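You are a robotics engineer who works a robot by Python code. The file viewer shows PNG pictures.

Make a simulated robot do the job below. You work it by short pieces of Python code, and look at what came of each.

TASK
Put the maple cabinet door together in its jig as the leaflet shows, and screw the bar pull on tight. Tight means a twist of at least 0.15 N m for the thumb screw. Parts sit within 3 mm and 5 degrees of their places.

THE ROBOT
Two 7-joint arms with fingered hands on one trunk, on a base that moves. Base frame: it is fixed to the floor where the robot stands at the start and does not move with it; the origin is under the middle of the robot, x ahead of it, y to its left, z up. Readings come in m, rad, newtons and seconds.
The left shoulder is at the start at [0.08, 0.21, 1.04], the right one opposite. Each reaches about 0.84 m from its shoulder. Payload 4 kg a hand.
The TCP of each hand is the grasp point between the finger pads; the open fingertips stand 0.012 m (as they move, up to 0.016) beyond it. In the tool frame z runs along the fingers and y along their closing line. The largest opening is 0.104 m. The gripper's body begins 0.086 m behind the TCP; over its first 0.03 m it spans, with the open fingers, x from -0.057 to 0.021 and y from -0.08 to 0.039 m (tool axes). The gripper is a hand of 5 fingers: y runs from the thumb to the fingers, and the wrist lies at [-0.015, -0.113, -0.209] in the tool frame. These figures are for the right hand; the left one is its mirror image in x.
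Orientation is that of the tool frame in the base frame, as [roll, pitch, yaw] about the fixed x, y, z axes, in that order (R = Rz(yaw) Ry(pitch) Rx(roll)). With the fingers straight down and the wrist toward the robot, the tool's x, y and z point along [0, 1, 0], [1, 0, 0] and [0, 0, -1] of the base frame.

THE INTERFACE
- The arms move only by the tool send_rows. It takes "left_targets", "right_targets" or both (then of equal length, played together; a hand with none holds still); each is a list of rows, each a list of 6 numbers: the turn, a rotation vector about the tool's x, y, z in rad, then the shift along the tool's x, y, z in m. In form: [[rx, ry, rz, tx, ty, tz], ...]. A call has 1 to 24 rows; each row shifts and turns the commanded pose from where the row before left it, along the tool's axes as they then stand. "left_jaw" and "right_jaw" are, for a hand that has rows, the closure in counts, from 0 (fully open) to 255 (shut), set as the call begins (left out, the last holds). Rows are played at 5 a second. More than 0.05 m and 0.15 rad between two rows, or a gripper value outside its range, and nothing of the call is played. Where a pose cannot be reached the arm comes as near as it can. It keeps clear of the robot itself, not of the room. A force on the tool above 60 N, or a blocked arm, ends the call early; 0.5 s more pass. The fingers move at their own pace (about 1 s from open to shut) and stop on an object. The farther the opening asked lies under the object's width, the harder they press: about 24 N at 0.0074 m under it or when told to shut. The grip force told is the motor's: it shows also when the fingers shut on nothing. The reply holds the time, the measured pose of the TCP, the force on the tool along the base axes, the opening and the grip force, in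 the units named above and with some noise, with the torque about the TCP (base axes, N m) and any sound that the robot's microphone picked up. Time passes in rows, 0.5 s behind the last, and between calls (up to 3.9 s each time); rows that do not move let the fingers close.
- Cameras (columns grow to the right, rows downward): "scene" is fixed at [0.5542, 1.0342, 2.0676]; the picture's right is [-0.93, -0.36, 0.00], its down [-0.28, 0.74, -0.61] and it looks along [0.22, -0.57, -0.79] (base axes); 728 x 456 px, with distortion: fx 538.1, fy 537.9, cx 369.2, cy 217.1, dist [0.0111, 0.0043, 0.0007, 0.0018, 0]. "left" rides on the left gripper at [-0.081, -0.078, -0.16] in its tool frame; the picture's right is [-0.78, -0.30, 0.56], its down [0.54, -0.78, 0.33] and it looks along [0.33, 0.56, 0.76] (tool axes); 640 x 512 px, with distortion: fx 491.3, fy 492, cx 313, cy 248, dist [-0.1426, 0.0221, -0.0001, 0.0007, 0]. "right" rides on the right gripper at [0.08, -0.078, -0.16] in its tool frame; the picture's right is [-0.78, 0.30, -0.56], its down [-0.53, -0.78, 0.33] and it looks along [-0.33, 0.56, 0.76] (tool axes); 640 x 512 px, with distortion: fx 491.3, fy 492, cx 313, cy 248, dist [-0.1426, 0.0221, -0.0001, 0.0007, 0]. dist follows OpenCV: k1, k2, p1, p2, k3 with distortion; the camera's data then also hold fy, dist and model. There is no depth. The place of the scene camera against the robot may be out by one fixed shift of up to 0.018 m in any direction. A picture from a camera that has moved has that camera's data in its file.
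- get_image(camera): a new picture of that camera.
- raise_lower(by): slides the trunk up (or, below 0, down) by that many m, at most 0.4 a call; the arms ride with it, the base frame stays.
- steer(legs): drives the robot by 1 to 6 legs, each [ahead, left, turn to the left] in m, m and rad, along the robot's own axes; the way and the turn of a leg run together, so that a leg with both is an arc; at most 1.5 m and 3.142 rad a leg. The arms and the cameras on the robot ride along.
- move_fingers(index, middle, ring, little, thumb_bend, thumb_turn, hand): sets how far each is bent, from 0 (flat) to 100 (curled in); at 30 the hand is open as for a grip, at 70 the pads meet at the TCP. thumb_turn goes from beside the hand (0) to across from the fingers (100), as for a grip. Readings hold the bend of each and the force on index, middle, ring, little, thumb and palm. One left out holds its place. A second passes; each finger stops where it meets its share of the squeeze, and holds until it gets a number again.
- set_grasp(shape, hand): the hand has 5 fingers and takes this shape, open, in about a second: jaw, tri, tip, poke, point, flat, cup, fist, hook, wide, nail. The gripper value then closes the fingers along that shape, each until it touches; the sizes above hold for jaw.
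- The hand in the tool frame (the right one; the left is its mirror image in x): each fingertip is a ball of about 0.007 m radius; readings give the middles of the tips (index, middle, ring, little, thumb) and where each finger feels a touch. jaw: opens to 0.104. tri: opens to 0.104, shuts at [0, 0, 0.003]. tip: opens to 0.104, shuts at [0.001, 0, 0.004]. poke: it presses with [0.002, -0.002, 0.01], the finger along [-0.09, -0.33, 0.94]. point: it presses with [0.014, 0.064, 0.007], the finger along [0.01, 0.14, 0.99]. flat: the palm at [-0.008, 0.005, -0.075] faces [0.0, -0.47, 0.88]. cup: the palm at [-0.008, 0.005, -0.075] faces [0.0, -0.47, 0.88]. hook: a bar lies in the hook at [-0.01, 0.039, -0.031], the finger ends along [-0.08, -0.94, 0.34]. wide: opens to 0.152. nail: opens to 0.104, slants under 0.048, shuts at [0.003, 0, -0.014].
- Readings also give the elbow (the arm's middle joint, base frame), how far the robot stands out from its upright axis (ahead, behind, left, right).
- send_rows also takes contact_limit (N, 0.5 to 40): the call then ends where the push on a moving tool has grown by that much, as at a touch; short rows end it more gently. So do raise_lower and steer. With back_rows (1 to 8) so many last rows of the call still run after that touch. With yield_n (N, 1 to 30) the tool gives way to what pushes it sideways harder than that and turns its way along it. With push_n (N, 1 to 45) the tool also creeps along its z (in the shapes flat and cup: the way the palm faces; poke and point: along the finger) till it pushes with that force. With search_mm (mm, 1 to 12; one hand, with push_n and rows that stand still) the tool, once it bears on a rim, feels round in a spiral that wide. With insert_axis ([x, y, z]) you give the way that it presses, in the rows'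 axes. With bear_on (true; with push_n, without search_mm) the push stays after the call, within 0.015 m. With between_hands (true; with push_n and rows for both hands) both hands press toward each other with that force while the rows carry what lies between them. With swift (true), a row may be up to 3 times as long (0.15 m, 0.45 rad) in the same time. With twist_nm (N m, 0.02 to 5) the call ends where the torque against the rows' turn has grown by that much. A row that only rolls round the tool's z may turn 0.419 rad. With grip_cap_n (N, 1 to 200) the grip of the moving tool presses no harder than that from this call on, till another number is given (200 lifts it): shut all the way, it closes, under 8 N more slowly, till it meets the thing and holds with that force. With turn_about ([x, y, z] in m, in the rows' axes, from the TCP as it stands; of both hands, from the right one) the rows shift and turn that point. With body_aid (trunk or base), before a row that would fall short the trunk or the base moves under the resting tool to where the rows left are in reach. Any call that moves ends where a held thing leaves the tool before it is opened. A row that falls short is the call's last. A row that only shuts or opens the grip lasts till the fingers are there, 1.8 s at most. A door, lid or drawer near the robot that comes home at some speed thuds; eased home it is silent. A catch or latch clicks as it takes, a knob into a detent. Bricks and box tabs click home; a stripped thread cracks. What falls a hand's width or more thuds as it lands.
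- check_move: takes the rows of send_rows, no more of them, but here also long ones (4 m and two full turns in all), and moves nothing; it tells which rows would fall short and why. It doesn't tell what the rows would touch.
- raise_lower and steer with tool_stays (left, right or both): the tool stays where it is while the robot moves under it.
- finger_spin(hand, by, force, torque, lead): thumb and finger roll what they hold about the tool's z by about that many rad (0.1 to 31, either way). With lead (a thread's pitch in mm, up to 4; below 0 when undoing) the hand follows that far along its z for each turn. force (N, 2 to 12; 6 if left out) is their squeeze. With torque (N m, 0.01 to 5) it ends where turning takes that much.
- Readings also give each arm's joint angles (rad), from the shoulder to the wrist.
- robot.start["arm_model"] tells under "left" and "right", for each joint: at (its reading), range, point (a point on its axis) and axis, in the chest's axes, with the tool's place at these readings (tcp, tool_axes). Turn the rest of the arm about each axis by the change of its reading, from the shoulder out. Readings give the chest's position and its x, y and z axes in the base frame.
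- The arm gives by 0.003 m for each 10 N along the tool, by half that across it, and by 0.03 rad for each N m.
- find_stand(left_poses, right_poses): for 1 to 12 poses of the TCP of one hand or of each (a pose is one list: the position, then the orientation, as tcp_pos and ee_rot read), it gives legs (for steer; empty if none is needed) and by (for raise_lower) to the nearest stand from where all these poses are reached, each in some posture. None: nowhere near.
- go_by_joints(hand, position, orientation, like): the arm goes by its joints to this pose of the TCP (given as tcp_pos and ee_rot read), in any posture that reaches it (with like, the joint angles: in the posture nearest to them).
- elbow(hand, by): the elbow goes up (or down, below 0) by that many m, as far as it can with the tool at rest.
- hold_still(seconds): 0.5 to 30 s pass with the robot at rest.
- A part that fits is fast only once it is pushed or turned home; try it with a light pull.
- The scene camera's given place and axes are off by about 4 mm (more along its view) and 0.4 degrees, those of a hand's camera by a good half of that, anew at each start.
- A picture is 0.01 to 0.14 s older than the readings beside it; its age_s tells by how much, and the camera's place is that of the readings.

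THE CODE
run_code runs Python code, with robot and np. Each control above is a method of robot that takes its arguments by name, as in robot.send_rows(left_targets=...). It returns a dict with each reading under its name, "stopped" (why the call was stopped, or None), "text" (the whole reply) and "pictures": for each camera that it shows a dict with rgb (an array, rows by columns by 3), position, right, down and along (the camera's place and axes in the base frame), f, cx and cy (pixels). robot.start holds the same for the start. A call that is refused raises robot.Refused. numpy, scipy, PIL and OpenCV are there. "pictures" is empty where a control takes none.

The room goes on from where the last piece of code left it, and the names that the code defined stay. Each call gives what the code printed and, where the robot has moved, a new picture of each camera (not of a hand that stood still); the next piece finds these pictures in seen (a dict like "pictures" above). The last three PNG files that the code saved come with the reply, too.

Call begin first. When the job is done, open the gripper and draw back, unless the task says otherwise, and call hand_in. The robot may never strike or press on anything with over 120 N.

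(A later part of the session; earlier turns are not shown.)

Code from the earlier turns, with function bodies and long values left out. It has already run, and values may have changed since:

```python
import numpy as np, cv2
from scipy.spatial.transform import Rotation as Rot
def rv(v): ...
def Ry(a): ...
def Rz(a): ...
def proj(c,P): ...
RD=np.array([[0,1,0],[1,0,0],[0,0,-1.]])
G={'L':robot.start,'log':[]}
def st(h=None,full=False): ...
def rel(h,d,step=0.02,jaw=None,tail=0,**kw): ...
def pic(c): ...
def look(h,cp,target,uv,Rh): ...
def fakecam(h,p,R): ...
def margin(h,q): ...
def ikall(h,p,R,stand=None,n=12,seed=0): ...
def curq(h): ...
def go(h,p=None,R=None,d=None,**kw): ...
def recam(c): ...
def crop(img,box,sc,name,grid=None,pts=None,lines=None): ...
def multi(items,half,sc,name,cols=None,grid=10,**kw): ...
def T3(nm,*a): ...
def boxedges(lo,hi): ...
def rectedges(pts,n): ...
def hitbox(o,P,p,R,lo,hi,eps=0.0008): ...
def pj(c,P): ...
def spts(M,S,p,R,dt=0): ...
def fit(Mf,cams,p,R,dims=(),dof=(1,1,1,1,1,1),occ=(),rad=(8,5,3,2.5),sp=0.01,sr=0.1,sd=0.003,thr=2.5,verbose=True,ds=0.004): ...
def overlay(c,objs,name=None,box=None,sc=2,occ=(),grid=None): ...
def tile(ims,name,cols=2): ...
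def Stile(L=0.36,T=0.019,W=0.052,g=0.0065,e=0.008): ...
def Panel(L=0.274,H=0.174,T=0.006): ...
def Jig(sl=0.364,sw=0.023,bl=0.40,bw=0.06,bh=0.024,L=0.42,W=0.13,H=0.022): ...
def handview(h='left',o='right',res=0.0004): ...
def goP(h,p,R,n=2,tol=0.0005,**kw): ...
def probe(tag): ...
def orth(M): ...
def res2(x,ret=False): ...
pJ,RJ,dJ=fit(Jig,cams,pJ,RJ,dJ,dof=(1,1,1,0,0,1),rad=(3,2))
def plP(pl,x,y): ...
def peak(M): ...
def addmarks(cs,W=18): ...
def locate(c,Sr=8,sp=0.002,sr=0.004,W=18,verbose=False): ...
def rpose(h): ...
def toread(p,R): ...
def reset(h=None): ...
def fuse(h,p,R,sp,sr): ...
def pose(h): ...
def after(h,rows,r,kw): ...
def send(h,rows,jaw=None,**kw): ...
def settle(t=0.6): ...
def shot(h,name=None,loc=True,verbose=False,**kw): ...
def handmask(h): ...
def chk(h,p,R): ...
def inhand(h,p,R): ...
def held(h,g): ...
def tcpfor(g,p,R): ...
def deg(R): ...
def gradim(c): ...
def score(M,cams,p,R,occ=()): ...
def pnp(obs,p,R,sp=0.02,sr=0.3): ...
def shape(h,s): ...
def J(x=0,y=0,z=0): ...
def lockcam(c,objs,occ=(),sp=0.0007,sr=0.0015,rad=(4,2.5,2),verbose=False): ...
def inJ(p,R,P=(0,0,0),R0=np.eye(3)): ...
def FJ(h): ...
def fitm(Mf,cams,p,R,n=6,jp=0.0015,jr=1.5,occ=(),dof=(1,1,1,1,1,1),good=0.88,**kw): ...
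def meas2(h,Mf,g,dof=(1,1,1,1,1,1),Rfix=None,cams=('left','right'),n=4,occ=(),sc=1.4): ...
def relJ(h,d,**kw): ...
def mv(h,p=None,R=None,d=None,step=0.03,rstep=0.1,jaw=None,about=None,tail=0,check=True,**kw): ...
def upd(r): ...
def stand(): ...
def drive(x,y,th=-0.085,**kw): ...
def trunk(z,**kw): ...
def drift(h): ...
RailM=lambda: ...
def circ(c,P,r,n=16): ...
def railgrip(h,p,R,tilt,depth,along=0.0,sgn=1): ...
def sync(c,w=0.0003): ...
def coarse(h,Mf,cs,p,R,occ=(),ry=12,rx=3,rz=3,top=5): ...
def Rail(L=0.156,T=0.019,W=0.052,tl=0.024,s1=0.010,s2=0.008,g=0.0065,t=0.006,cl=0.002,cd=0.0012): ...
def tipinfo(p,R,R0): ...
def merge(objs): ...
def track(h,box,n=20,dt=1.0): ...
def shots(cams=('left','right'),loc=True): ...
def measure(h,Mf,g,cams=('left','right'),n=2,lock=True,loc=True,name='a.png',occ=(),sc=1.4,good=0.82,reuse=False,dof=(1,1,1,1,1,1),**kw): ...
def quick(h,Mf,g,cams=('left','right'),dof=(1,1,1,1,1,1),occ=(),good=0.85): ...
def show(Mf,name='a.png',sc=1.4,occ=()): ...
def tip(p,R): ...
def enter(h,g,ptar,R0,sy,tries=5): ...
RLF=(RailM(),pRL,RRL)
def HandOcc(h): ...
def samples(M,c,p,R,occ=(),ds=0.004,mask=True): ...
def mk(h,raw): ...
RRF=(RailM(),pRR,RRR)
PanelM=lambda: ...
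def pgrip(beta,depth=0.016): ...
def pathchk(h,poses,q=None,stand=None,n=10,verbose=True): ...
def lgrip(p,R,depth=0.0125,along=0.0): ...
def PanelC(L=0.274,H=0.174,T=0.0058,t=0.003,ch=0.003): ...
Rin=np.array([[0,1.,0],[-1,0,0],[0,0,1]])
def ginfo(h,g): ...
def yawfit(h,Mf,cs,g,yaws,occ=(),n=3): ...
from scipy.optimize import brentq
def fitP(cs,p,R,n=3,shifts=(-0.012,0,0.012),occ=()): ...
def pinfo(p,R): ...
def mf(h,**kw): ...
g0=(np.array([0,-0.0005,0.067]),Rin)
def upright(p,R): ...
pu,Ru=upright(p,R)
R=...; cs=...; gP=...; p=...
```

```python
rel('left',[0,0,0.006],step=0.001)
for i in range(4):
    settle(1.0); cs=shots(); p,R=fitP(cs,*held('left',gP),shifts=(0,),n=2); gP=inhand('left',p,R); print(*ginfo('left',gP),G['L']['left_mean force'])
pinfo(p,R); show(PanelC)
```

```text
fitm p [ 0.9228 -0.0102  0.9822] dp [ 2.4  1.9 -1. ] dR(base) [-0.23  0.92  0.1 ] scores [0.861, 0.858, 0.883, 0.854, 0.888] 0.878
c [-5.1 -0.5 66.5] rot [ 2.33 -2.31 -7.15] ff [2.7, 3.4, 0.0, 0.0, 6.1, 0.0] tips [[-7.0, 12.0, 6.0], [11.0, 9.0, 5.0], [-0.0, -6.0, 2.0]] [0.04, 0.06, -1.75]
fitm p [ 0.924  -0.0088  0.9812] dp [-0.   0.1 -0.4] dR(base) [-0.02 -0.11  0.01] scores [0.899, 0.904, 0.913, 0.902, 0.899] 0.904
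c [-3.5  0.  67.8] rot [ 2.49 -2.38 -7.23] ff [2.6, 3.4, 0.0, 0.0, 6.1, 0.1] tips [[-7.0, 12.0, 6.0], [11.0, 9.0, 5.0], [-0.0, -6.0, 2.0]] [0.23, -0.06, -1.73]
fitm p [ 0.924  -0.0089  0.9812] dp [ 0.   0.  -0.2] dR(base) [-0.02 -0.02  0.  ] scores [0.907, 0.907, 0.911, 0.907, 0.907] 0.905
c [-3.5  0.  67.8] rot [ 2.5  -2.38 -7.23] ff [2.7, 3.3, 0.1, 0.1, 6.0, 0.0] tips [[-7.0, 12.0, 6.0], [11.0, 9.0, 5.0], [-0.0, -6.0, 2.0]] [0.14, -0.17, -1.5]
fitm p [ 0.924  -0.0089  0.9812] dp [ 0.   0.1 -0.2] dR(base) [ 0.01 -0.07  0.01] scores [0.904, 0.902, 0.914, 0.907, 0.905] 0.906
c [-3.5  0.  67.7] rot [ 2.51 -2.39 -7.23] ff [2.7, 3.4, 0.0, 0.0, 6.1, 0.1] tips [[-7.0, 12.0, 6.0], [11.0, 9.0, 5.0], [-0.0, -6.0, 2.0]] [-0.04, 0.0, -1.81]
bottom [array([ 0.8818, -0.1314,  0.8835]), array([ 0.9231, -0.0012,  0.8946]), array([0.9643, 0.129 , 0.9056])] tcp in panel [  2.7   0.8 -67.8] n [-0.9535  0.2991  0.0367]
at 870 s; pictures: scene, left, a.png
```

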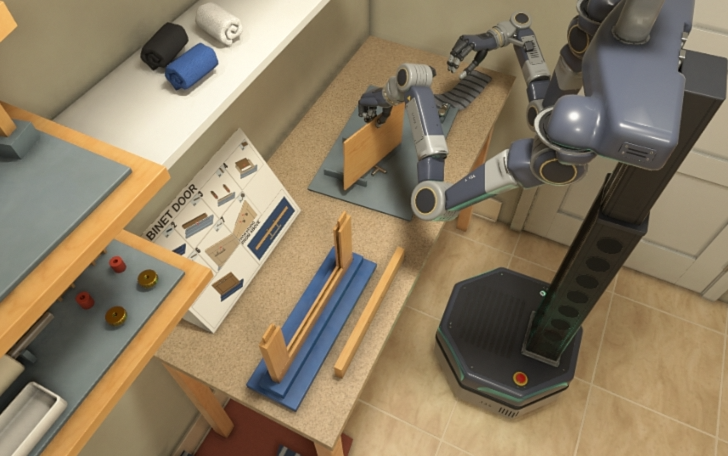

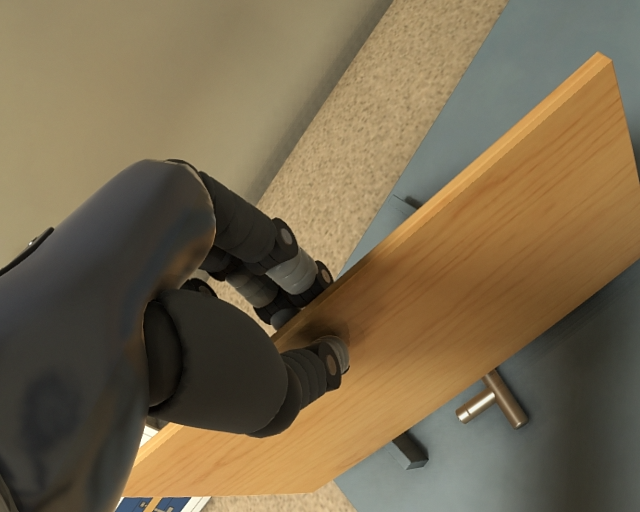

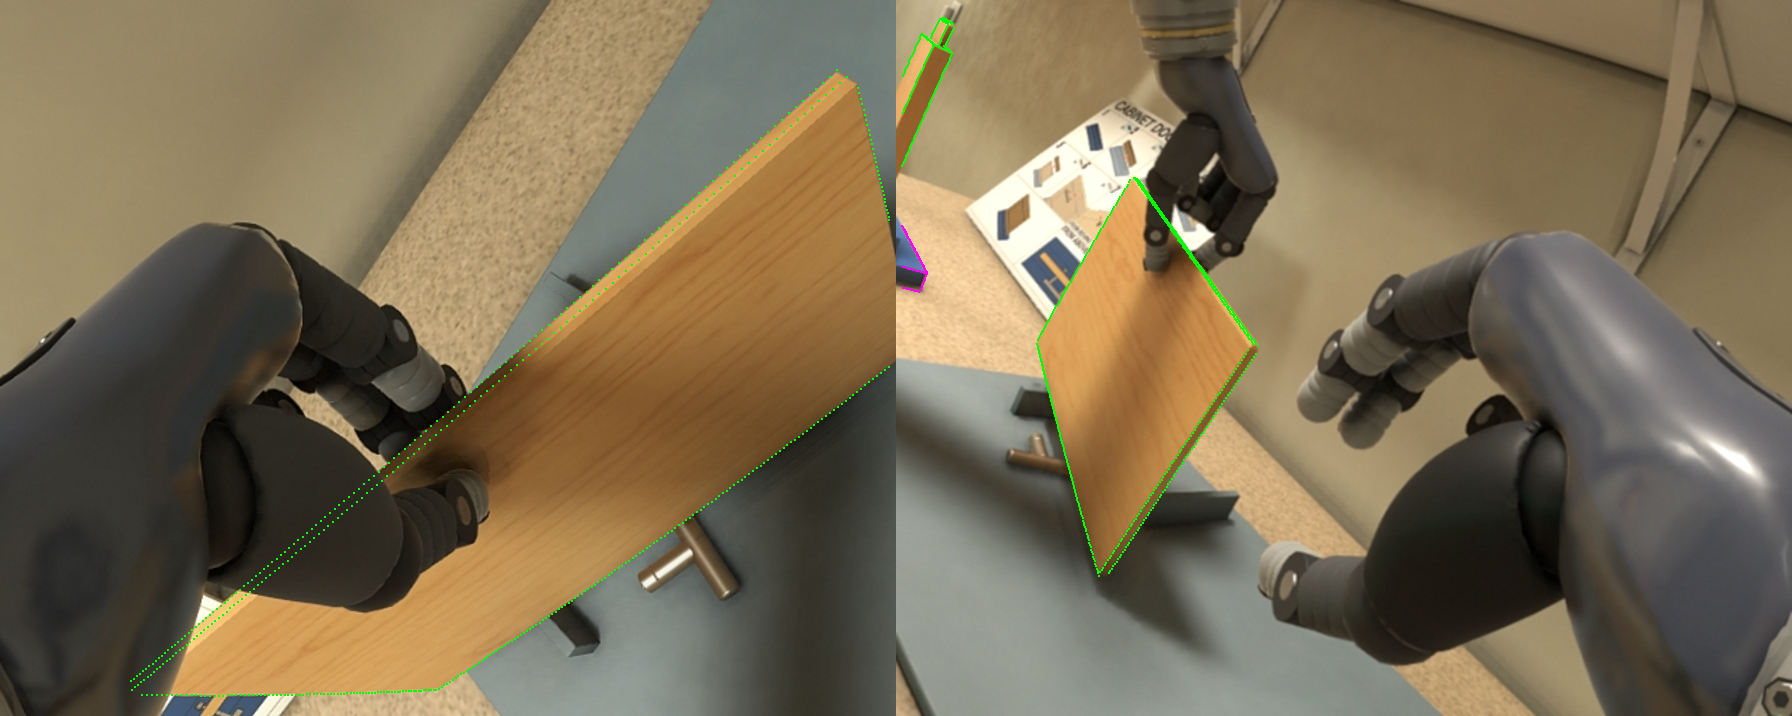

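```python
rel('left',[0,0,0.03],step=0.004); settle()
RPJ=RJ@Ry(180)
print(R.round(2),RPJ.round(2))
def aimP(p,R,**kw):
    pt,Rt=tcpfor(gP,np.array(p,float),R); return go('left',pt,Rt,**kw)
aimP((0.91,-0.02,1.02),RPJ,step=0.004,rstep=0.025); settle(1.0)
cs=shots(); p,R=fitP(cs,*held('left',gP),shifts=(0,),n=3); gP=inhand('left',p,R); print(*ginfo('left',gP),G['L']['left_mean force'],deg(R@RPJ.T)); pinfo(p,R)
aimP((0.91,-0.02,1.02),RPJ,step=0.004,rstep=0.025); settle(1.0)
cs=shots(); p,R=fitP(cs,*held('left',gP),shifts=(0,),n=3); gP=inhand('left',p,R); print(*ginfo('left',gP),G['L']['left_mean force'],deg(R@RPJ.T)); pinfo(p,R)
show(PanelC); st('left',True)
```

```text
[[-0.95  0.3  -0.01]
 [ 0.3   0.95  0.09]
 [ 0.04  0.08 -1.  ]] [[-1.   0.1  0. ]
 [ 0.1  1.  -0. ]
 [-0.   0.  -1. ]]
fitm p [ 0.908  -0.0184  1.0197] dp [-0.  0.  0.] dR(base) [0.03 0.   0.01] scores [0.967, 0.966, 0.966, 0.976, 0.966, 0.876] 0.967
c [-2.  -2.3 67.7] rot [ 3.81 -1.65 -7.83] ff [2.7, 3.5, 0.0, 0.1, 6.0, 0.0] tips [[-7.0, 12.0, 6.0], [11.0, 9.0, 5.0], [-0.0, -6.0, 2.0]] [-0.09, 0.17, -1.86] [0.94 1.03 0.66]
bottom [array([ 0.8948, -0.1534,  0.9307]), array([ 0.9064, -0.017 ,  0.9327]), array([0.918 , 0.1195, 0.9347])] tcp in panel [  2.1   0.1 -67.7] n [-0.9962  0.0846  0.0193]
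fitm p [ 0.9093 -0.02    1.0197] dp [-0.  0. -0.] dR(base) [-0.02 -0.02  0.01] scores [0.967, 0.967, 0.974, 0.975, 0.976, 0.88] 0.969
c [-1.9 -2.9 68.2] rot [ 4.47 -1.35 -8.02] ff [2.8, 3.4, 0.0, 0.1, 6.1, 0.1] tips [[-7.0, 12.0, 6.0], [11.0, 9.0, 5.0], [-0.0, -6.0, 2.0]] [-0.07, -0.25, -1.89] [0.34 0.66 0.25]
bottom [array([ 0.8957, -0.1559,  0.932 ]), array([ 0.9083, -0.0195,  0.9327]), array([0.9209, 0.1169, 0.9334])] tcp in panel [  2.3   0.3 -68.2] n [-0.9957  0.0918  0.012 ]
left p [ 0.9078 -0.02    1.0879] z [ 0.069  0.017 -0.997] y [ 0.971 -0.231  0.063] F [-0.2, -0.4, -2.0] T [0.01, 0.0, -0.01] open 0.0038 g 5.9 ff [2.8, 3.4, 0.0, 0.1, 6.1, 0.1]
   q [0.056, 0.848, -0.85, 1.621, 0.195, -1.618, 0.668] elbow [0.678, 0.2418, 1.1205] bend [65.0, 69.0, 95.0, 96.0, 68.0, 100.0] 
   tips [[-0.0067, 0.0116, 0.0056], [0.0112, 0.0089, 0.0048], [0.0252, -0.0074, -0.0554], [0.0356, -0.0084, -0.0624], [-0.0002, -0.0056, 0.0021]] 
base [0.3742, 0.0145, -0.048] chest [0.3754, 0.0179, 1.3293] t 878.9
at 879 s; pictures: scene, left, a.png
```

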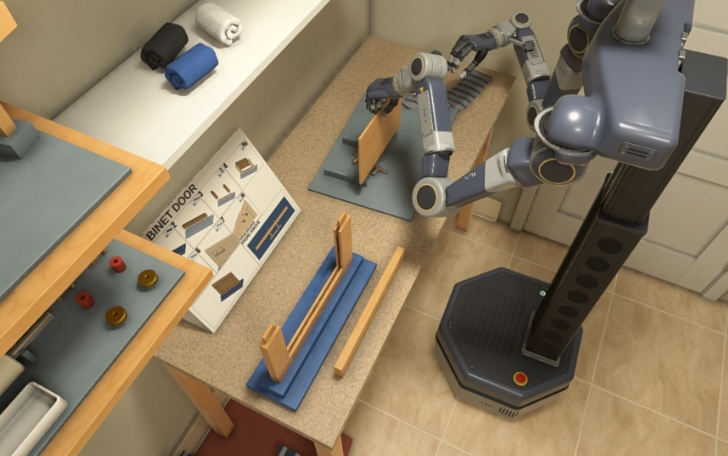

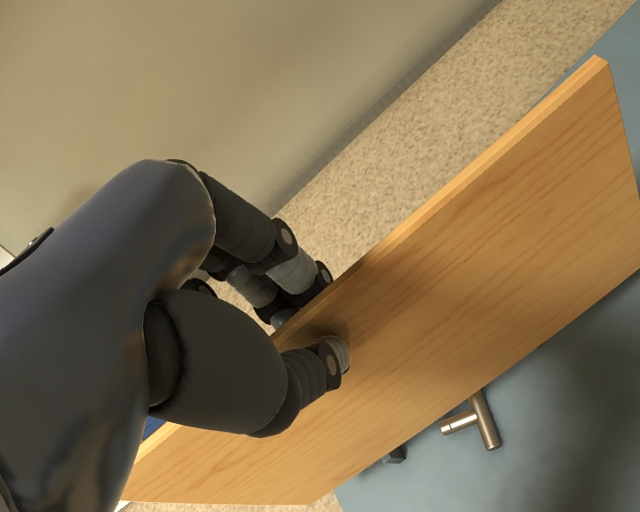

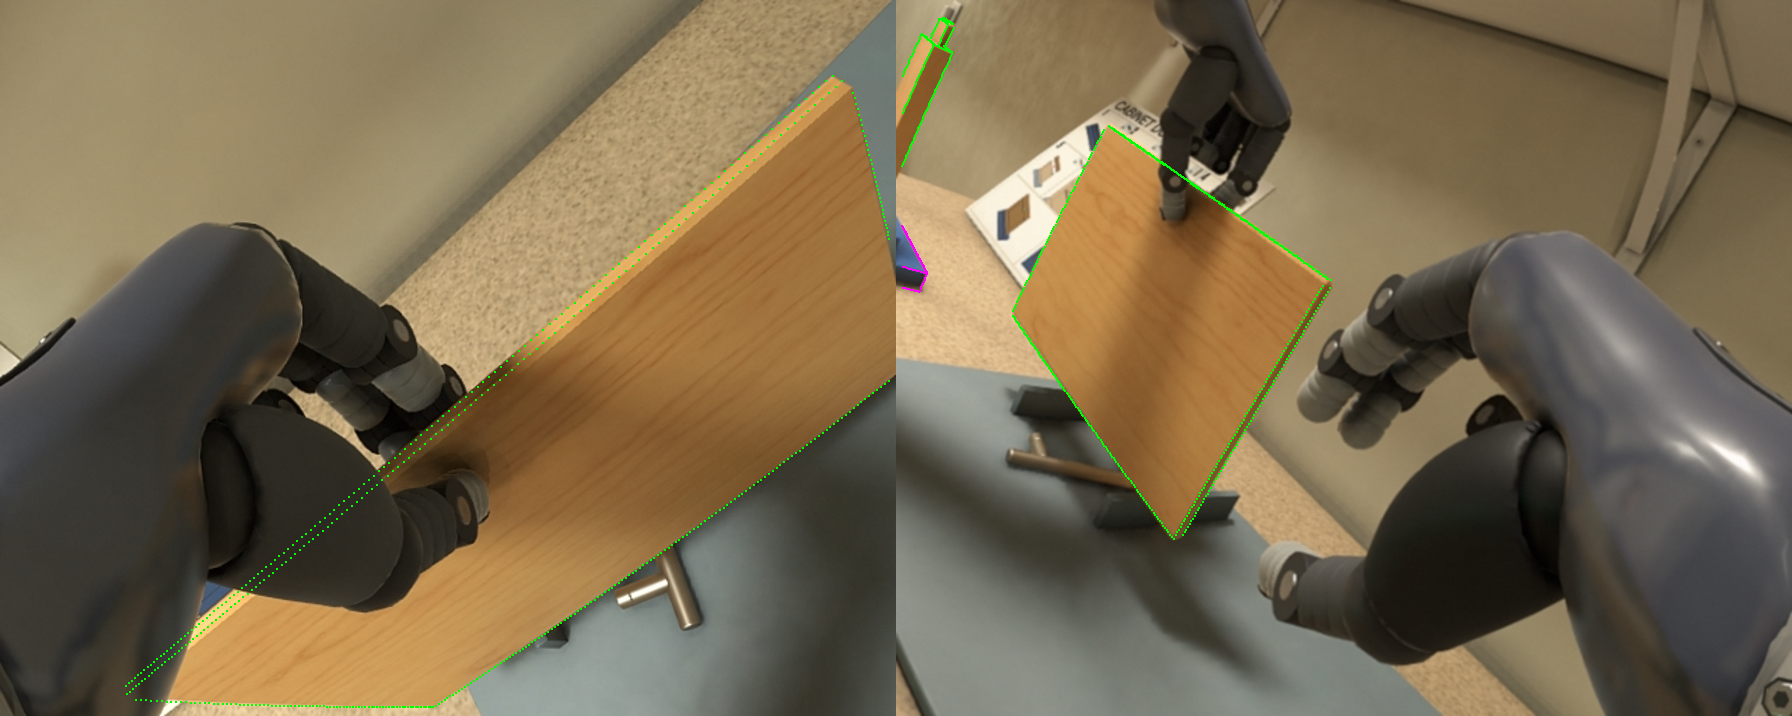

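```python
s=stand(); Rt=pose('left')[1]
for S_ in ((s[0],s[1]+0.005,s[2],1.46),(0.36,0.25,-0.048,1.46)):
    print(S_)
    q,_,_=pathchk('left',[((0.89,0.12,1.22),Rt),((0.885,0.22,1.30),Rt)],q=curq('left'),stand=(s[0],s[1]+0.005,s[2],1.46))
    pathchk('left',[((0.885,0.22,1.30),Rt),((0.8845,0.5155,1.29),Rt),((0.8845,0.5155,1.08),Rt)],q=q,stand=S_)
    for cp in ((0.55,0.30,1.22),(0.55,0.42,1.2),(0.60,0.22,1.25)):
        pr,Rr=look('right',cp,J(0,0,0.22),(170,200),Rz(30)@Ry(-50)@RD); qs=ikall('right',pr,Rr,S_,n=5)
        c=fakecam('right',pr,Rr); print(cp,pr,Rr[:,2].round(2),[(q.round(2),round(margin('right',q),2)) for q in qs[:1]],proj(c,[J(0,0.137,0.21),J(0,-0.137,0.21),J(0,0.137,0.38),J(0,-0.137,0.38)]).round(0).tolist())
```

```text
(np.float64(0.3742), np.float64(0.0195), np.float64(-0.048), 1.46)
left [0.89 0.12 1.22] err 0.0000 margin 0.38 q [ 0.77  1.14 -1.4   1.9   0.66 -1.39  0.81] elbow [0.651 0.419 1.332]
left [0.885 0.22  1.3  ] err 0.0000 margin 0.38 q [ 1.07  1.36 -1.26  1.93  1.05 -1.37  0.59] elbow [0.598 0.483 1.393]
left [0.885 0.22  1.3  ] err 0.0000 margin 0.63 q [ 1.07  1.38 -1.27  1.93  1.06 -1.35  0.6 ] elbow [0.598 0.485 1.397]
left [0.884 0.516 1.29 ] err 0.0000 margin 0.43 q [ 1.43  1.26 -1.01  1.33  1.38 -1.35 -0.46] elbow [0.498 0.505 1.358]
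left [0.884 0.516 1.08 ] err 0.0000 margin 0.43 q [ 1.2   0.67 -0.58  1.16  0.87 -1.25 -0.91] elbow [0.522 0.387 1.215]
(0.55, 0.3, 1.22) [0.7345 0.3319 1.1592] [ 0.57  0.42 -0.7 ] [(array([-0.96,  0.45, -0.55,  1.25,  2.06,  0.84, -1.78]), 0.8)] [[79.0, 128.0], [281.0, 321.0], [179.0, -28.0], [430.0, 119.0]]
(0.55, 0.42, 1.2) [0.7381 0.3967 1.1469] [ 0.69  0.22 -0.69] [(array([-1.4 ,  0.85, -0.18,  0.53, -1.4 , -1.1 ,  1.7 ]), 0.46)] [[36.0, 101.0], [312.0, 338.0], [169.0, -83.0], [475.0, 138.0]]
(0.6, 0.22, 1.25) [0.7678 0.2906 1.1749] [ 0.41  0.53 -0.74] [(array([ 1.21, -0.67, -1.76,  1.48,  0.27, -0.41, -0.87]), 0.48)] [[108.0, 140.0], [251.0, 314.0], [192.0, -9.0], [396.0, 100.0]]
(0.36, 0.25, -0.048, 1.46)
left [0.89 0.12 1.22] err 0.0000 margin 0.38 q [ 0.77  1.14 -1.4   1.9   0.66 -1.39  0.81] elbow [0.651 0.419 1.332]
left [0.885 0.22  1.3  ] err 0.0000 margin 0.38 q [ 1.07  1.36 -1.26  1.93  1.05 -1.37  0.59] elbow [0.598 0.483 1.393]
left [0.885 0.22  1.3  ] err 0.0000 margin 0.53 q [ 0.31  1.53 -1.39  1.66  0.89 -1.48  1.12] elbow [0.731 0.551 1.446]
left [0.884 0.516 1.29 ] err 0.0000 margin 0.53 q [ 1.23  1.4  -1.32  1.84  1.18 -1.21  0.39] elbow [0.541 0.735 1.405]
left [0.884 0.516 1.08 ] err 0.0000 margin 0.53 q [ 1.34  0.72 -1.51  1.66  0.65 -0.97  0.07] elbow [0.483 0.651 1.235]
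(0.55, 0.3, 1.22) [0.7345 0.3319 1.1592] [ 0.57  0.42 -0.7 ] [(array([ 0.36, -0.52, -0.85,  1.93,  0.68, -0.29, -1.05]), 0.63)] [[79.0, 128.0], [281.0, 321.0], [179.0, -28.0], [430.0, 119.0]]
(0.55, 0.42, 1.2) [0.7381 0.3967 1.1469] [ 0.69  0.22 -0.69] [(array([-0.85,  0.05, -0.44,  1.63,  1.82,  0.94, -1.82]), 0.94)] [[36.0, 101.0], [312.0, 338.0], [169.0, -83.0], [475.0, 138.0]]
(0.6, 0.22, 1.25) [0.7678 0.2906 1.1749] [ 0.41  0.53 -0.74] [(array([-0.46, -0.17,  0.05,  1.96, -2.25,  0.64,  2.35]), 0.61)] [[108.0, 140.0], [251.0, 314.0], [192.0, -9.0], [396.0, 100.0]]
at 879 s; pictures: none, as the robot has not moved
```

```python
go('right',d=(-0.04,0,0))
trunk(1.46,contact_limit=10)
go('left',(0.89,0.12,1.23),step=0.012); go('left',(0.885,0.20,1.30),step=0.012); st('left',True)
pr,Rr=look('right',(0.58,-0.18,1.30),(0.885,0.2,1.2),(170,220),Rz(30)@Ry(-50)@RD); print(chk('right',pr,Rr)); go('right',pr,Rr)
cs=shots(); p,R=fitP(cs,*held('left',gP),shifts=(0,),n=3); gP=inhand('left',p,R); print(*ginfo('left',gP),G['L']['left_mean force'],deg(R@RPJ.T)); pinfo(p,R); show(PanelC)
```

```text
left p [0.885  0.1992 1.3001] z [ 0.067  0.016 -0.998] y [ 0.971 -0.229  0.062] F [0.5, -0.5, -1.6] T [-0.05, 0.01, 0.01] open 0.0039 g 5.5 ff [2.7, 3.4, 0.0, 0.1, 6.1, 0.0]
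   q [0.611, 0.859, -0.642, 1.96, 0.565, -1.845, 0.234] elbow [0.639, 0.3519, 1.251] bend [65.0, 69.0, 95.0, 96.0, 68.0, 100.0] 
   tips [[-0.0067, 0.0116, 0.0056], [0.0112, 0.0089, 0.0048], [0.0252, -0.0074, -0.0554], [0.0356, -0.0084, -0.0624], [-0.0002, -0.0056, 0.0021]] 
base [0.3742, 0.0145, -0.048] chest [0.3751, 0.0192, 1.4611] t 896.9
every row is in reach
fitm p [0.8847 0.1991 1.2319] dp [-0.2 -0.4  0.2] dR(base) [-0.03 -0.02 -0.05] scores [0.948, 0.944, 0.947, 0.949, 0.949, 0.927] 0.944
c [-2.4 -3.6 67.6] rot [ 5.17 -0.08 -8.55] ff [2.7, 3.4, 0.0, 0.0, 6.1, 0.0] tips [[-7.0, 12.0, 6.0], [11.0, 9.0, 5.0], [-0.0, -6.0, 2.0]] [0.17, -0.11, -1.54] [1.6  1.23 0.92]
bottom [array([0.8718, 0.065 , 1.1414]), array([0.8829, 0.2015, 1.145 ]), array([0.8939, 0.338 , 1.1485])] tcp in panel [  2.2   2.2 -67.7] n [-0.9965  0.08    0.0239]
at 900 s; pictures: scene, right, left, a.png
```

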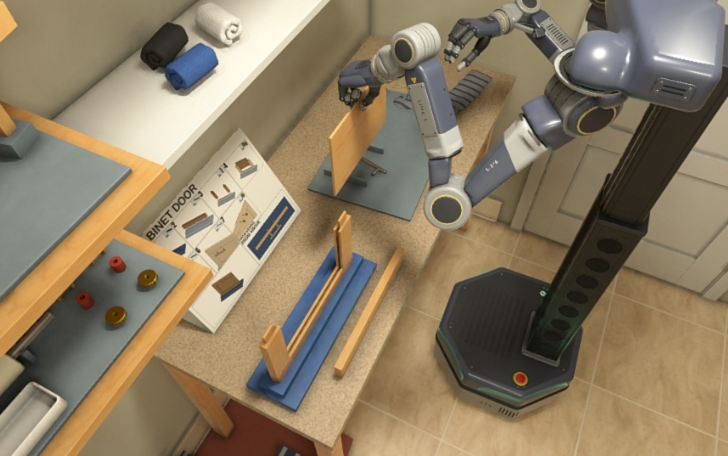

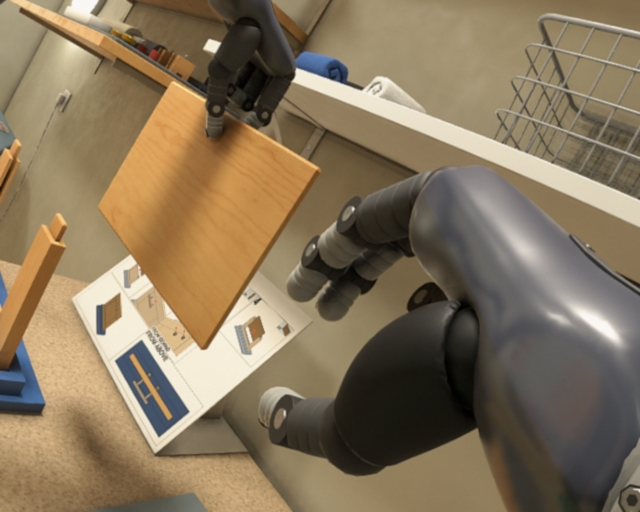

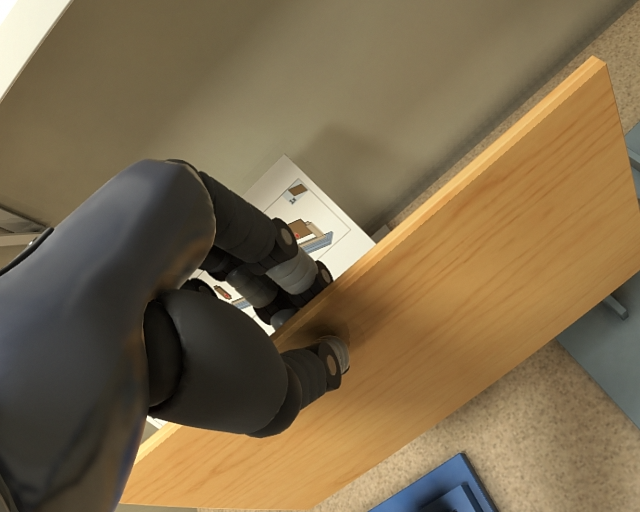

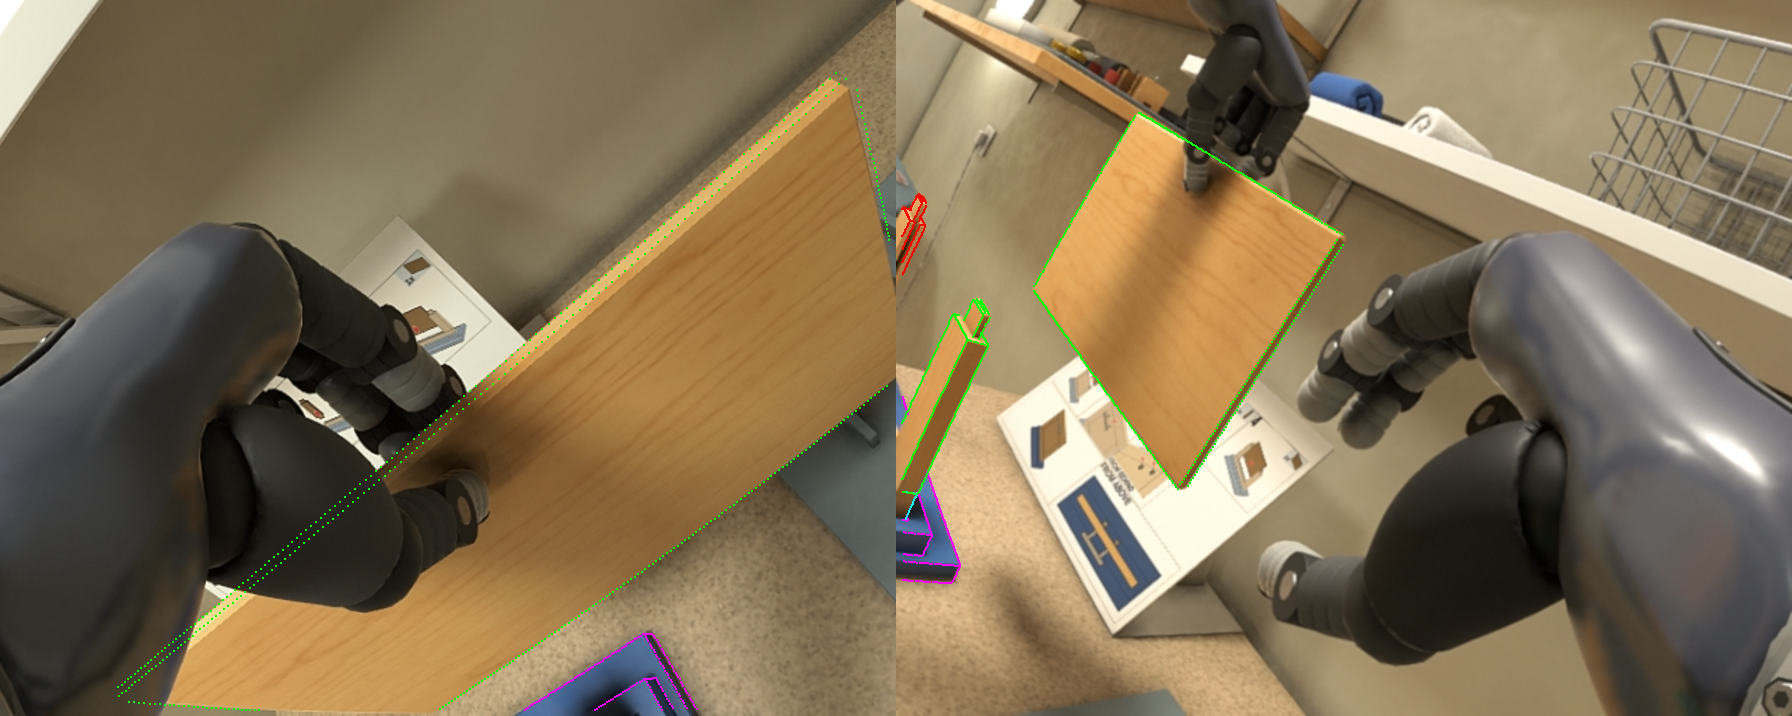

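```python
rel('left',[0,0,0.008],step=0.004)
drive(0.375,0.25,-0.048,contact_limit=10); st()
pr,Rr=look('right',(0.57,0.28,1.23),J(0,0,0.22),(170,200),Rz(30)@Ry(-50)@RD); print(pr,chk('right',pr,Rr))
aimP(J(0,0,0.2086+0.028+0.087),RPJ,step=0.01,rstep=0.02); st('left',True)
go('right',pr,Rr); st('right',True)
gP,p,R=measure('left',PanelC,gP); print(*ginfo('left',gP)); print(inJ(p,R,(0,0,0.087),Ry(180)))
```

```text
stand [ 0.3757  0.2587 -0.049 ] [0.3762, 0.2551, 1.4618]
left p [0.8872 0.4324 1.3076] z [ 0.067  0.016 -0.998] y [ 0.971 -0.229  0.062] F [0.5, -0.1, -1.5] T [0.0, 0.02, 0.02] open 0.0039 g 6.1 ff [2.9, 3.4, 0.0, 0.0, 6.2, 0.0]
right p [0.7456 0.1475 1.2448] z [ 0.395  0.648 -0.652] y [0.436 0.492 0.753] F [-0.6, 0.0, 0.3] T [0.01, 0.02, -0.03] open 0.0337 g 0.1 ff [0.0, 0.1, 0.0, 0.0, 0.0, 0.0]
base [0.3757, 0.2587, -0.049] chest [0.3762, 0.2551, 1.4618] t 906.9
[0.75   0.3239 1.1635] every row is in reach
left p [0.8817 0.5179 1.296 ] z [ 0.09  -0.013 -0.996] y [ 0.966 -0.244  0.09 ] F [0.2, 0.2, -1.2] T [-0.02, 0.0, 0.02] open 0.0039 g 6.2 ff [2.7, 3.4, 0.0, 0.1, 6.2, 0.0]
   q [0.813, 0.796, -0.522, 1.932, 0.702, -1.806, -0.03] elbow [0.6031, 0.6086, 1.2371] bend [65.0, 69.0, 95.0, 96.0, 68.0, 100.0] 
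   tips [[-0.0067, 0.0116, 0.0056], [0.0112, 0.0089, 0.0048], [0.0252, -0.0074, -0.0554], [0.0356, -0.0084, -0.0624], [-0.0002, -0.0056, 0.0021]] 
base [0.3757, 0.2588, -0.049] chest [0.377, 0.256, 1.4611] t 910.2
right p [0.7504 0.3238 1.1621] z [ 0.515  0.457 -0.725] y [0.58  0.436 0.688] F [0.2, 0.0, -0.7] T [0.03, -0.01, 0.01] open 0.0337 g 0.1 ff [0.0, 0.0, 0.1, 0.0, 0.0, 0.0]
   q [0.335, -0.483, -0.754, 1.984, 0.759, -0.449, -1.066] elbow [0.2943, 0.0863, 1.2039] bend [56.0, 56.0, 95.0, 96.0, 57.0, 100.0] 
   tips [[0.0075, 0.0246, 0.004], [-0.0082, 0.0256, 0.0042], [-0.0251, -0.0065, -0.0564], [-0.0365, -0.008, -0.062], [0.0, -0.0265, 0.0033]] 
base [0.3757, 0.2588, -0.049] chest [0.3767, 0.2559, 1.4615] t 912.8
fitm p [0.8815 0.5195 1.2292] dp [-1.3  3.   1.3] dR(base) [0.37 0.64 0.19] scores [0.912, 0.992, 0.992, 0.957, 0.992] 0.992
  score 0.992 in hand [ 0.2 -5.5 66.1] turned (tool axes) [ 0.72  0.22 -0.16]
c [ 0.2 -5.5 66.1] rot [ 5.86  0.19 -8.73] ff [2.7, 3.4, 0.0, 0.0, 6.1, 0.0] tips [[-7.0, 12.0, 6.0], [11.0, 9.0, 5.0], [-0.0, -6.0, 2.0]]
(array([ -4.4,   4.3, 236.8]), array([0.36, 0.66, 0.07]))
at 913 s; pictures: scene, right, left, a.png
```

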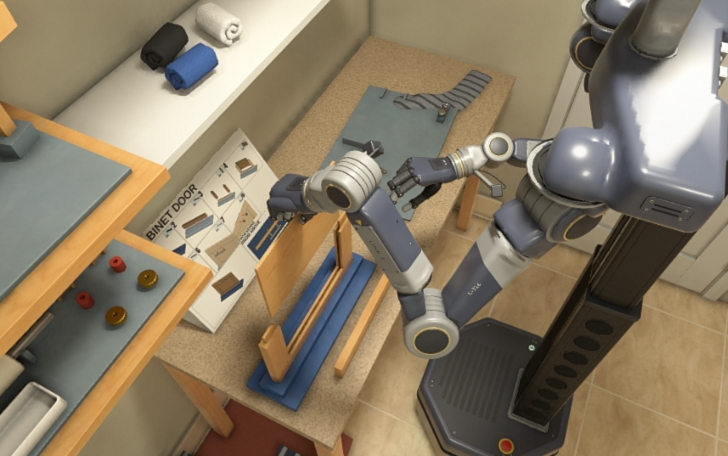

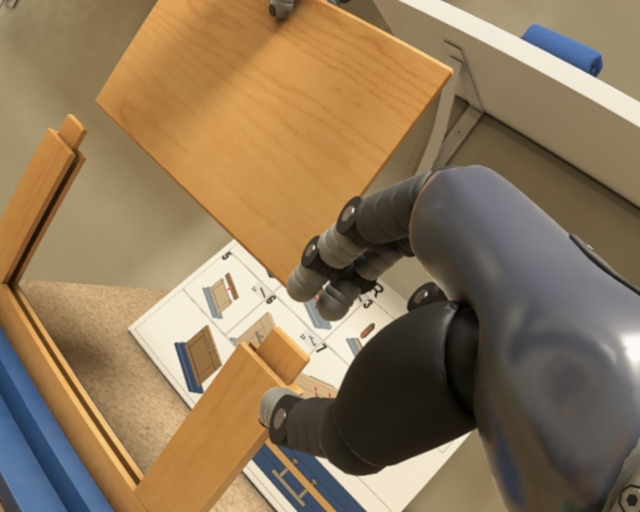

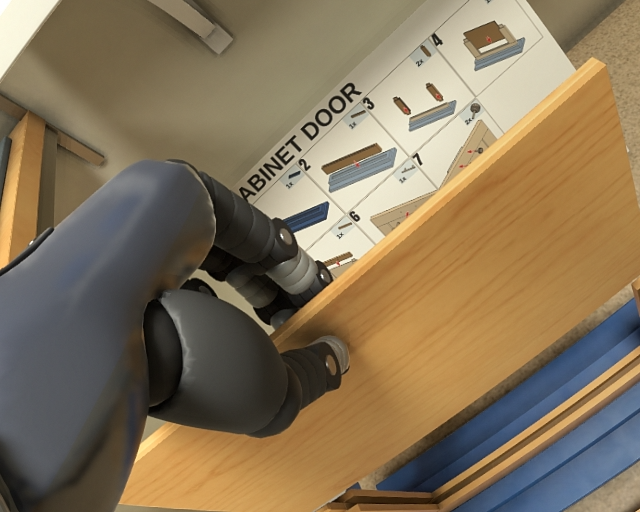

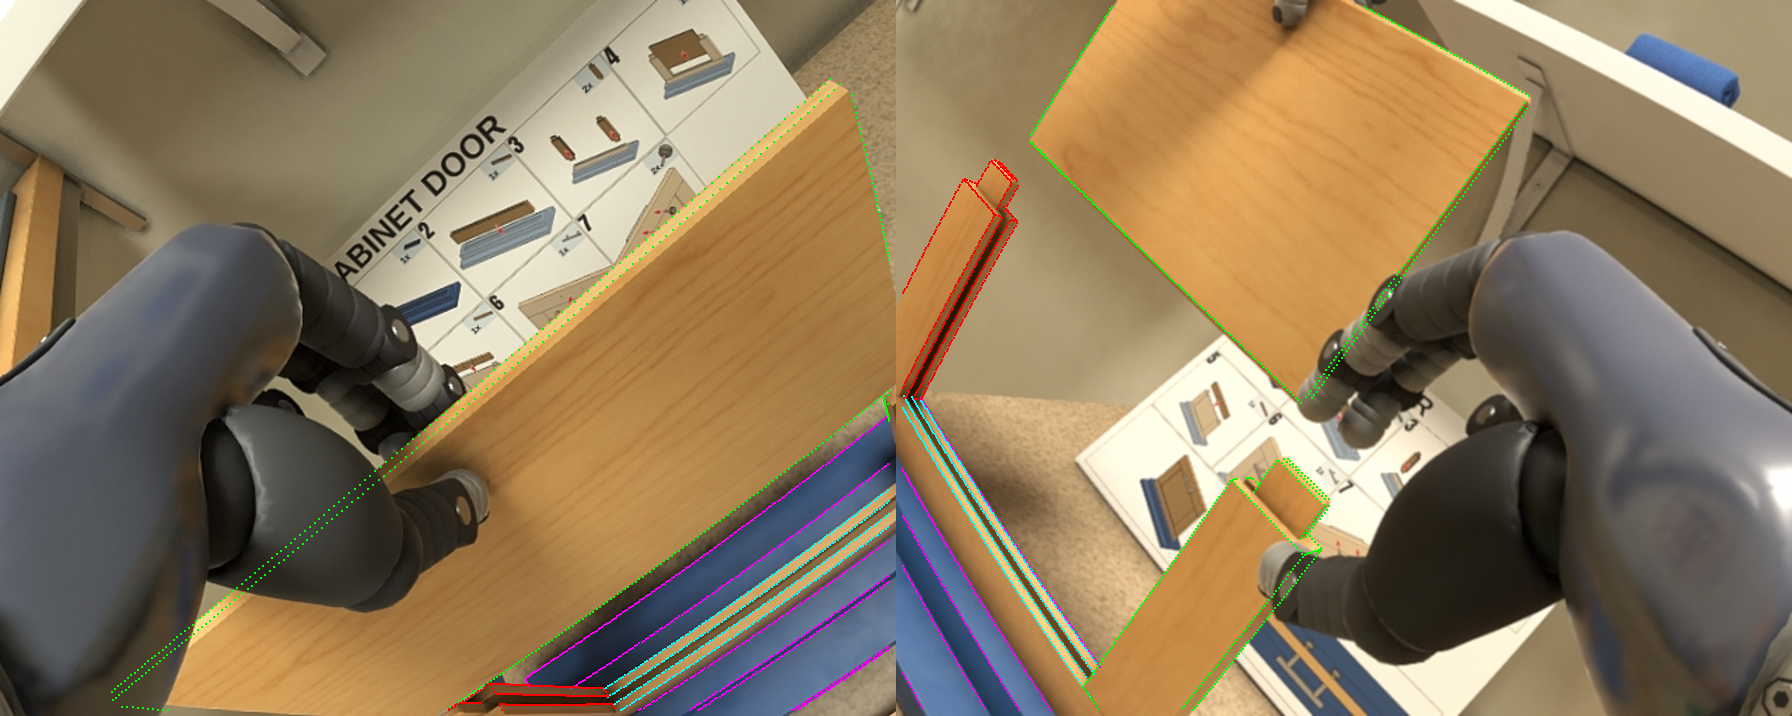

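```python
for nm,o in(('L',RLF),('R',RRF)):
    M_,p_,R_=o; print(nm,[inJ(p_,R_,(0,s*0.078,-0.010))[0] for s in(-1,1)],M_['B'])
def pstate(p,R): 
    a=inJ(p,R,(0,0.137,0.087),Ry(180)); b=inJ(p,R,(0,-0.137,0.087),Ry(180)); t=inJ(p,R,(0,0,-0.087))[0]
    print('  L corner',a[0],'R corner',b[0],'top',t,'rot',a[1],'score %.2f'%G['score'],'F',FJ('left')[0])
def pmeas(**kw):
    global gP
    gP,p,R=measure('left',PanelC,gP,lock='both',name=None,**kw); pstate(p,R); return p,R
def pmove(z,x=0,y=0,gain=1.3,p=None,R=None,step=0.004,**kw):
    p,R=held('left',gP); w=Rot.from_matrix(RPJ@R.T).as_rotvec(); w=RJ@((RJ.T@w)*[gain,gain,1]); pt,Rt=pose('left')
    Rn=rv(RJ@((RJ.T@w)/[gain,gain,1]))@R
    D=Rn@R.T; b=pt+D@(p+R@[0,0,0.087]-pt); r=mv('left',pt+J(x,y,z)-b,rv(w)@Rt,step=step,rstep=0.01,**kw); settle(0.8); return r
p,R=pmeas()
pmove(0.2086+0.010); p,R=pmeas()
pmove(0.2086+0.005); p,R=pmeas(); show(PanelC)
```

```text
L [array([  0.1, 138.3,  29.2]), array([  0.1, 139. , 185.2])] [([-0.0095, -0.078, -0.052], [0.0095, 0.078, 0]), ([-0.003, -0.10200000000000001, -0.043699999999999996], [0.003, -0.078, -0.0104]), ([-0.003, 0.078, -0.043699999999999996], [0.003, 0.10200000000000001, -0.0104])]
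R [array([   0.1, -137.8,   28.3]), array([  -0.2, -137.6,  184.3])] [([-0.0095, -0.078, -0.052], [0.0095, 0.078, 0]), ([-0.003, -0.10200000000000001, -0.043699999999999996], [0.003, -0.078, -0.0104]), ([-0.003, 0.078, -0.043699999999999996], [0.003, 0.10200000000000001, -0.0104])]
fitm p [0.8815 0.5198 1.2289] dp [-0.   0.1 -0.4] dR(base) [-0.04 -0.1  -0.16] scores [0.988, 0.988, 0.988, 0.987, 0.993] 0.988
  score 0.988 in hand [-0.2 -5.6 66.3] turned (tool axes) [-0.09 -0.01  0.05]
  L corner [ -4.  141.5 237.3] R corner [  -4.5 -132.5  235.7] top [ -2.5   3.5 410.5] rot [ 0.32  0.57 -0.1 ] score 0.99 F [-0.3 -0.2 -1.8]
fitm p [0.8851 0.5162 1.2119] dp [0.2 0.6 0.3] dR(base) [ 0.26  0.69 -0.3 ] scores [0.96, 0.96, 0.958, 0.862, 0.974] 0.979
  score 0.979 in hand [ 0.5 -6.  65.9] turned (tool axes) [0.69 0.05 0.25]
  L corner [  0.3 137.9 219.8] R corner [  -1.2 -136.1  219.2] top [  1.4   0.5 393.5] rot [ 0.13  0.62 -0.31] score 0.98 F [-0.3 -0.1 -2. ]
fitm p [0.8834 0.5153 1.2073] dp [-1.3  0.1  0.6] dR(base) [0.12 0.76 0.09] scores [0.942, 0.959, 0.958, 0.953, 0.958] 0.957
  score 0.957 in hand [ 0.4 -7.3 65.3] turned (tool axes) [ 0.77 -0.06 -0.11]
  L corner [ -2.4 136.8 215.1] R corner [  -1.5 -137.2  214.8] top [ -0.3  -0.3 388.9] rot [0.05 0.53 0.18] score 0.96 F [ 0.1 -0.1 -1.7]
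at 917 s; pictures: scene, left, a.png
```

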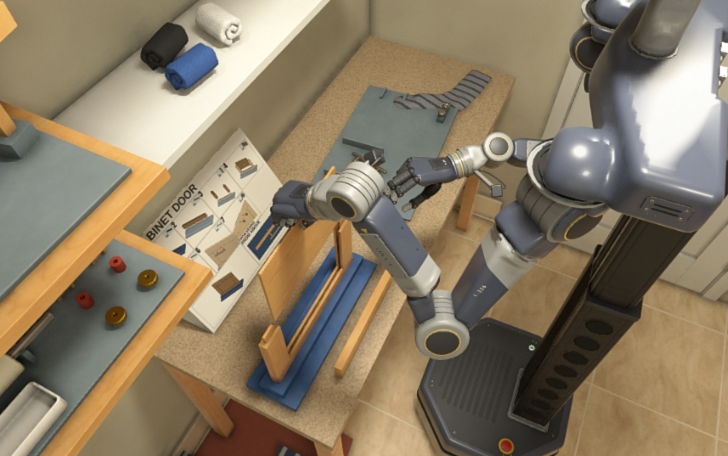

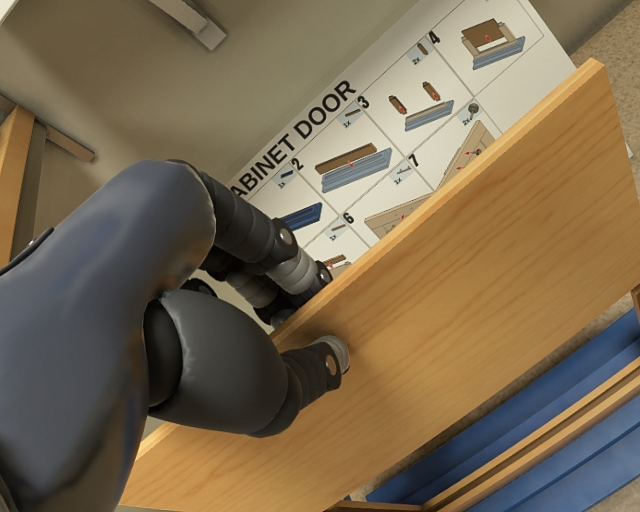

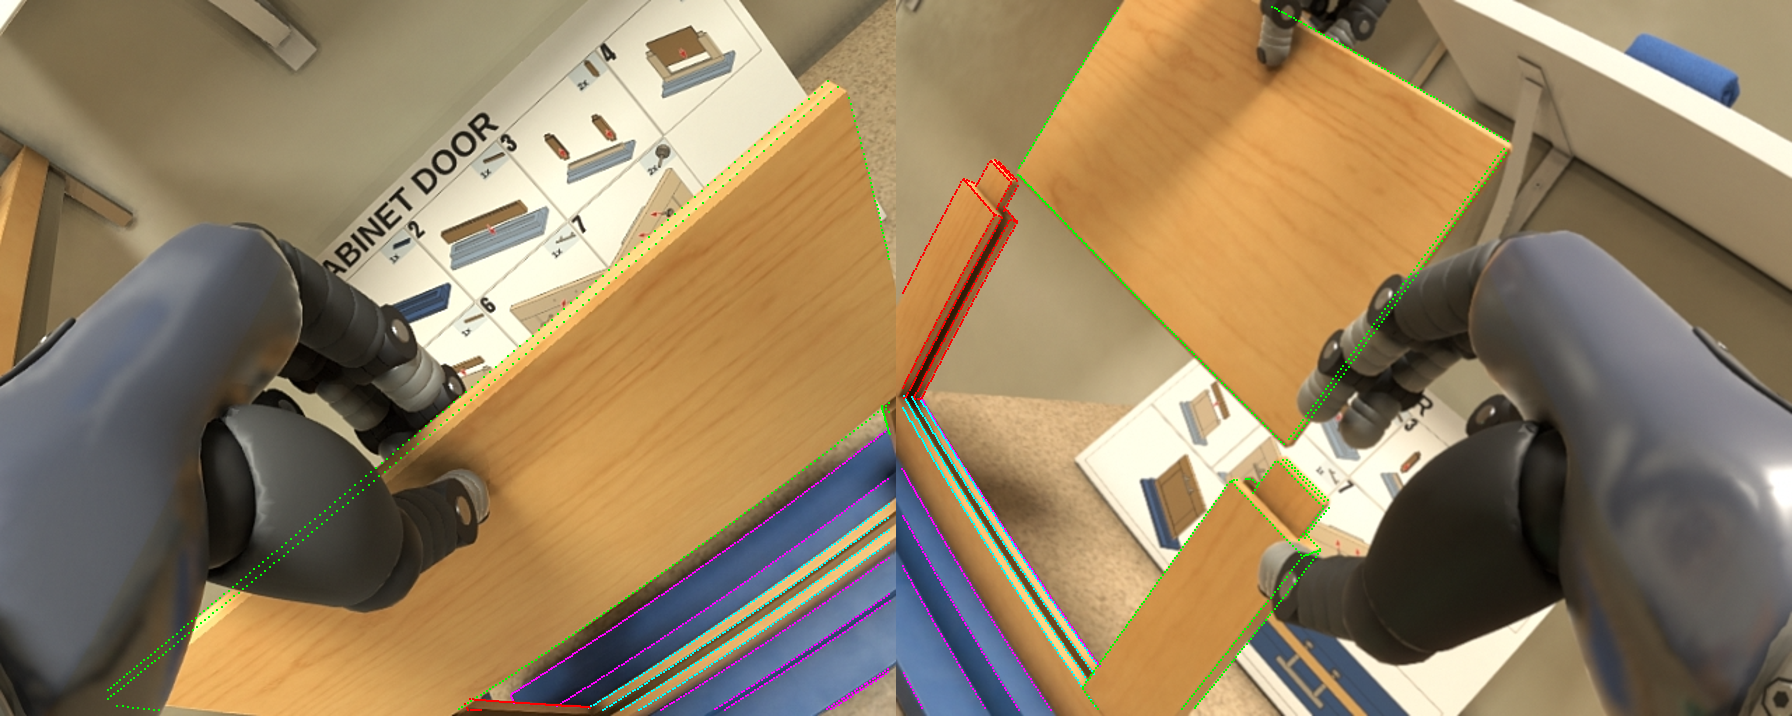

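```python
def pshift(z,x=0,y=0.0007,step=0.003,yaw=True,**kw):
    p,R=held('left',gP); pt,Rt=pose('left'); w=RJ.T@Rot.from_matrix(RPJ@R.T).as_rotvec(); D=rv([0,0,w[2]]) if yaw else np.eye(3)
    b=pt+D@(p+R@[0,0,0.087]-pt); r=mv('left',pt+J(x,y,z)-b,D@Rt,step=step,rstep=0.01,**kw); settle(0.8); return r
pshift(0.2086+0.003); p,R=pmeas()
b=inJ(p,R,(0,0,0.087))[0]
if abs(b[1]-0.7)>0.5 or abs(b[0])>1: pshift(0.2086+0.003); p,R=pmeas()
pshift(0.2086-0.010,step=0.002,contact_limit=1.5); p,R=pmeas(); show(PanelC)
```

```text
fitm p [0.8856 0.5146 1.2031] dp [ 0.5 -1.  -1. ] dR(base) [-0.65 -0.79  0.12] scores [0.938, 0.959, 0.96, 0.802, 0.958] 0.957
  score 0.957 in hand [-0.1 -6.7 66.4] turned (tool axes) [-0.93 -0.43 -0.17]
  L corner [  1.1 135.5 209.4] R corner [   2.2 -138.5  211.9] top [  0.6   0.  384.7] rot [-0.52 -0.34  0.24] score 0.96 F [ 0.1 -0.  -1.8]
fitm p [0.8841 0.517  1.2034] dp [ 0.1  0.4 -0.7] dR(base) [-0.01  0.29 -0.14] scores [0.956, 0.96, 0.958, 0.947, 0.956] 0.957
  score 0.957 in hand [ 0.2 -6.9 66.8] turned (tool axes) [ 0.27 -0.08  0.07]
  L corner [ -0.2 137.6 209.6] R corner [  -0.9 -136.4  212.4] top [ -0.6   2.3 385. ] rot [-0.58 -0.03 -0.14] score 0.96 F [-0.1  0.1 -1.8]
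fitm p [0.8867 0.5165 1.1901] dp [ 1.8 -0.3 -0.9] dR(base) [0.5  0.01 0.01] scores [0.959, 0.958, 0.963, 0.93, 0.967] 0.959
  score 0.959 in hand [ 0.2 -5.8 67.5] turned (tool axes) [ 0.11  0.49 -0.02]
  L corner [  2.1 138.1 197.5] R corner [   1.9 -135.9  197.9] top [  2.1   1.4 371.7] rot [-0.08  0.02 -0.03] score 0.96 F [-0.1 -0.3 -1.7]
at 922 s; pictures: scene, left, a.png
```

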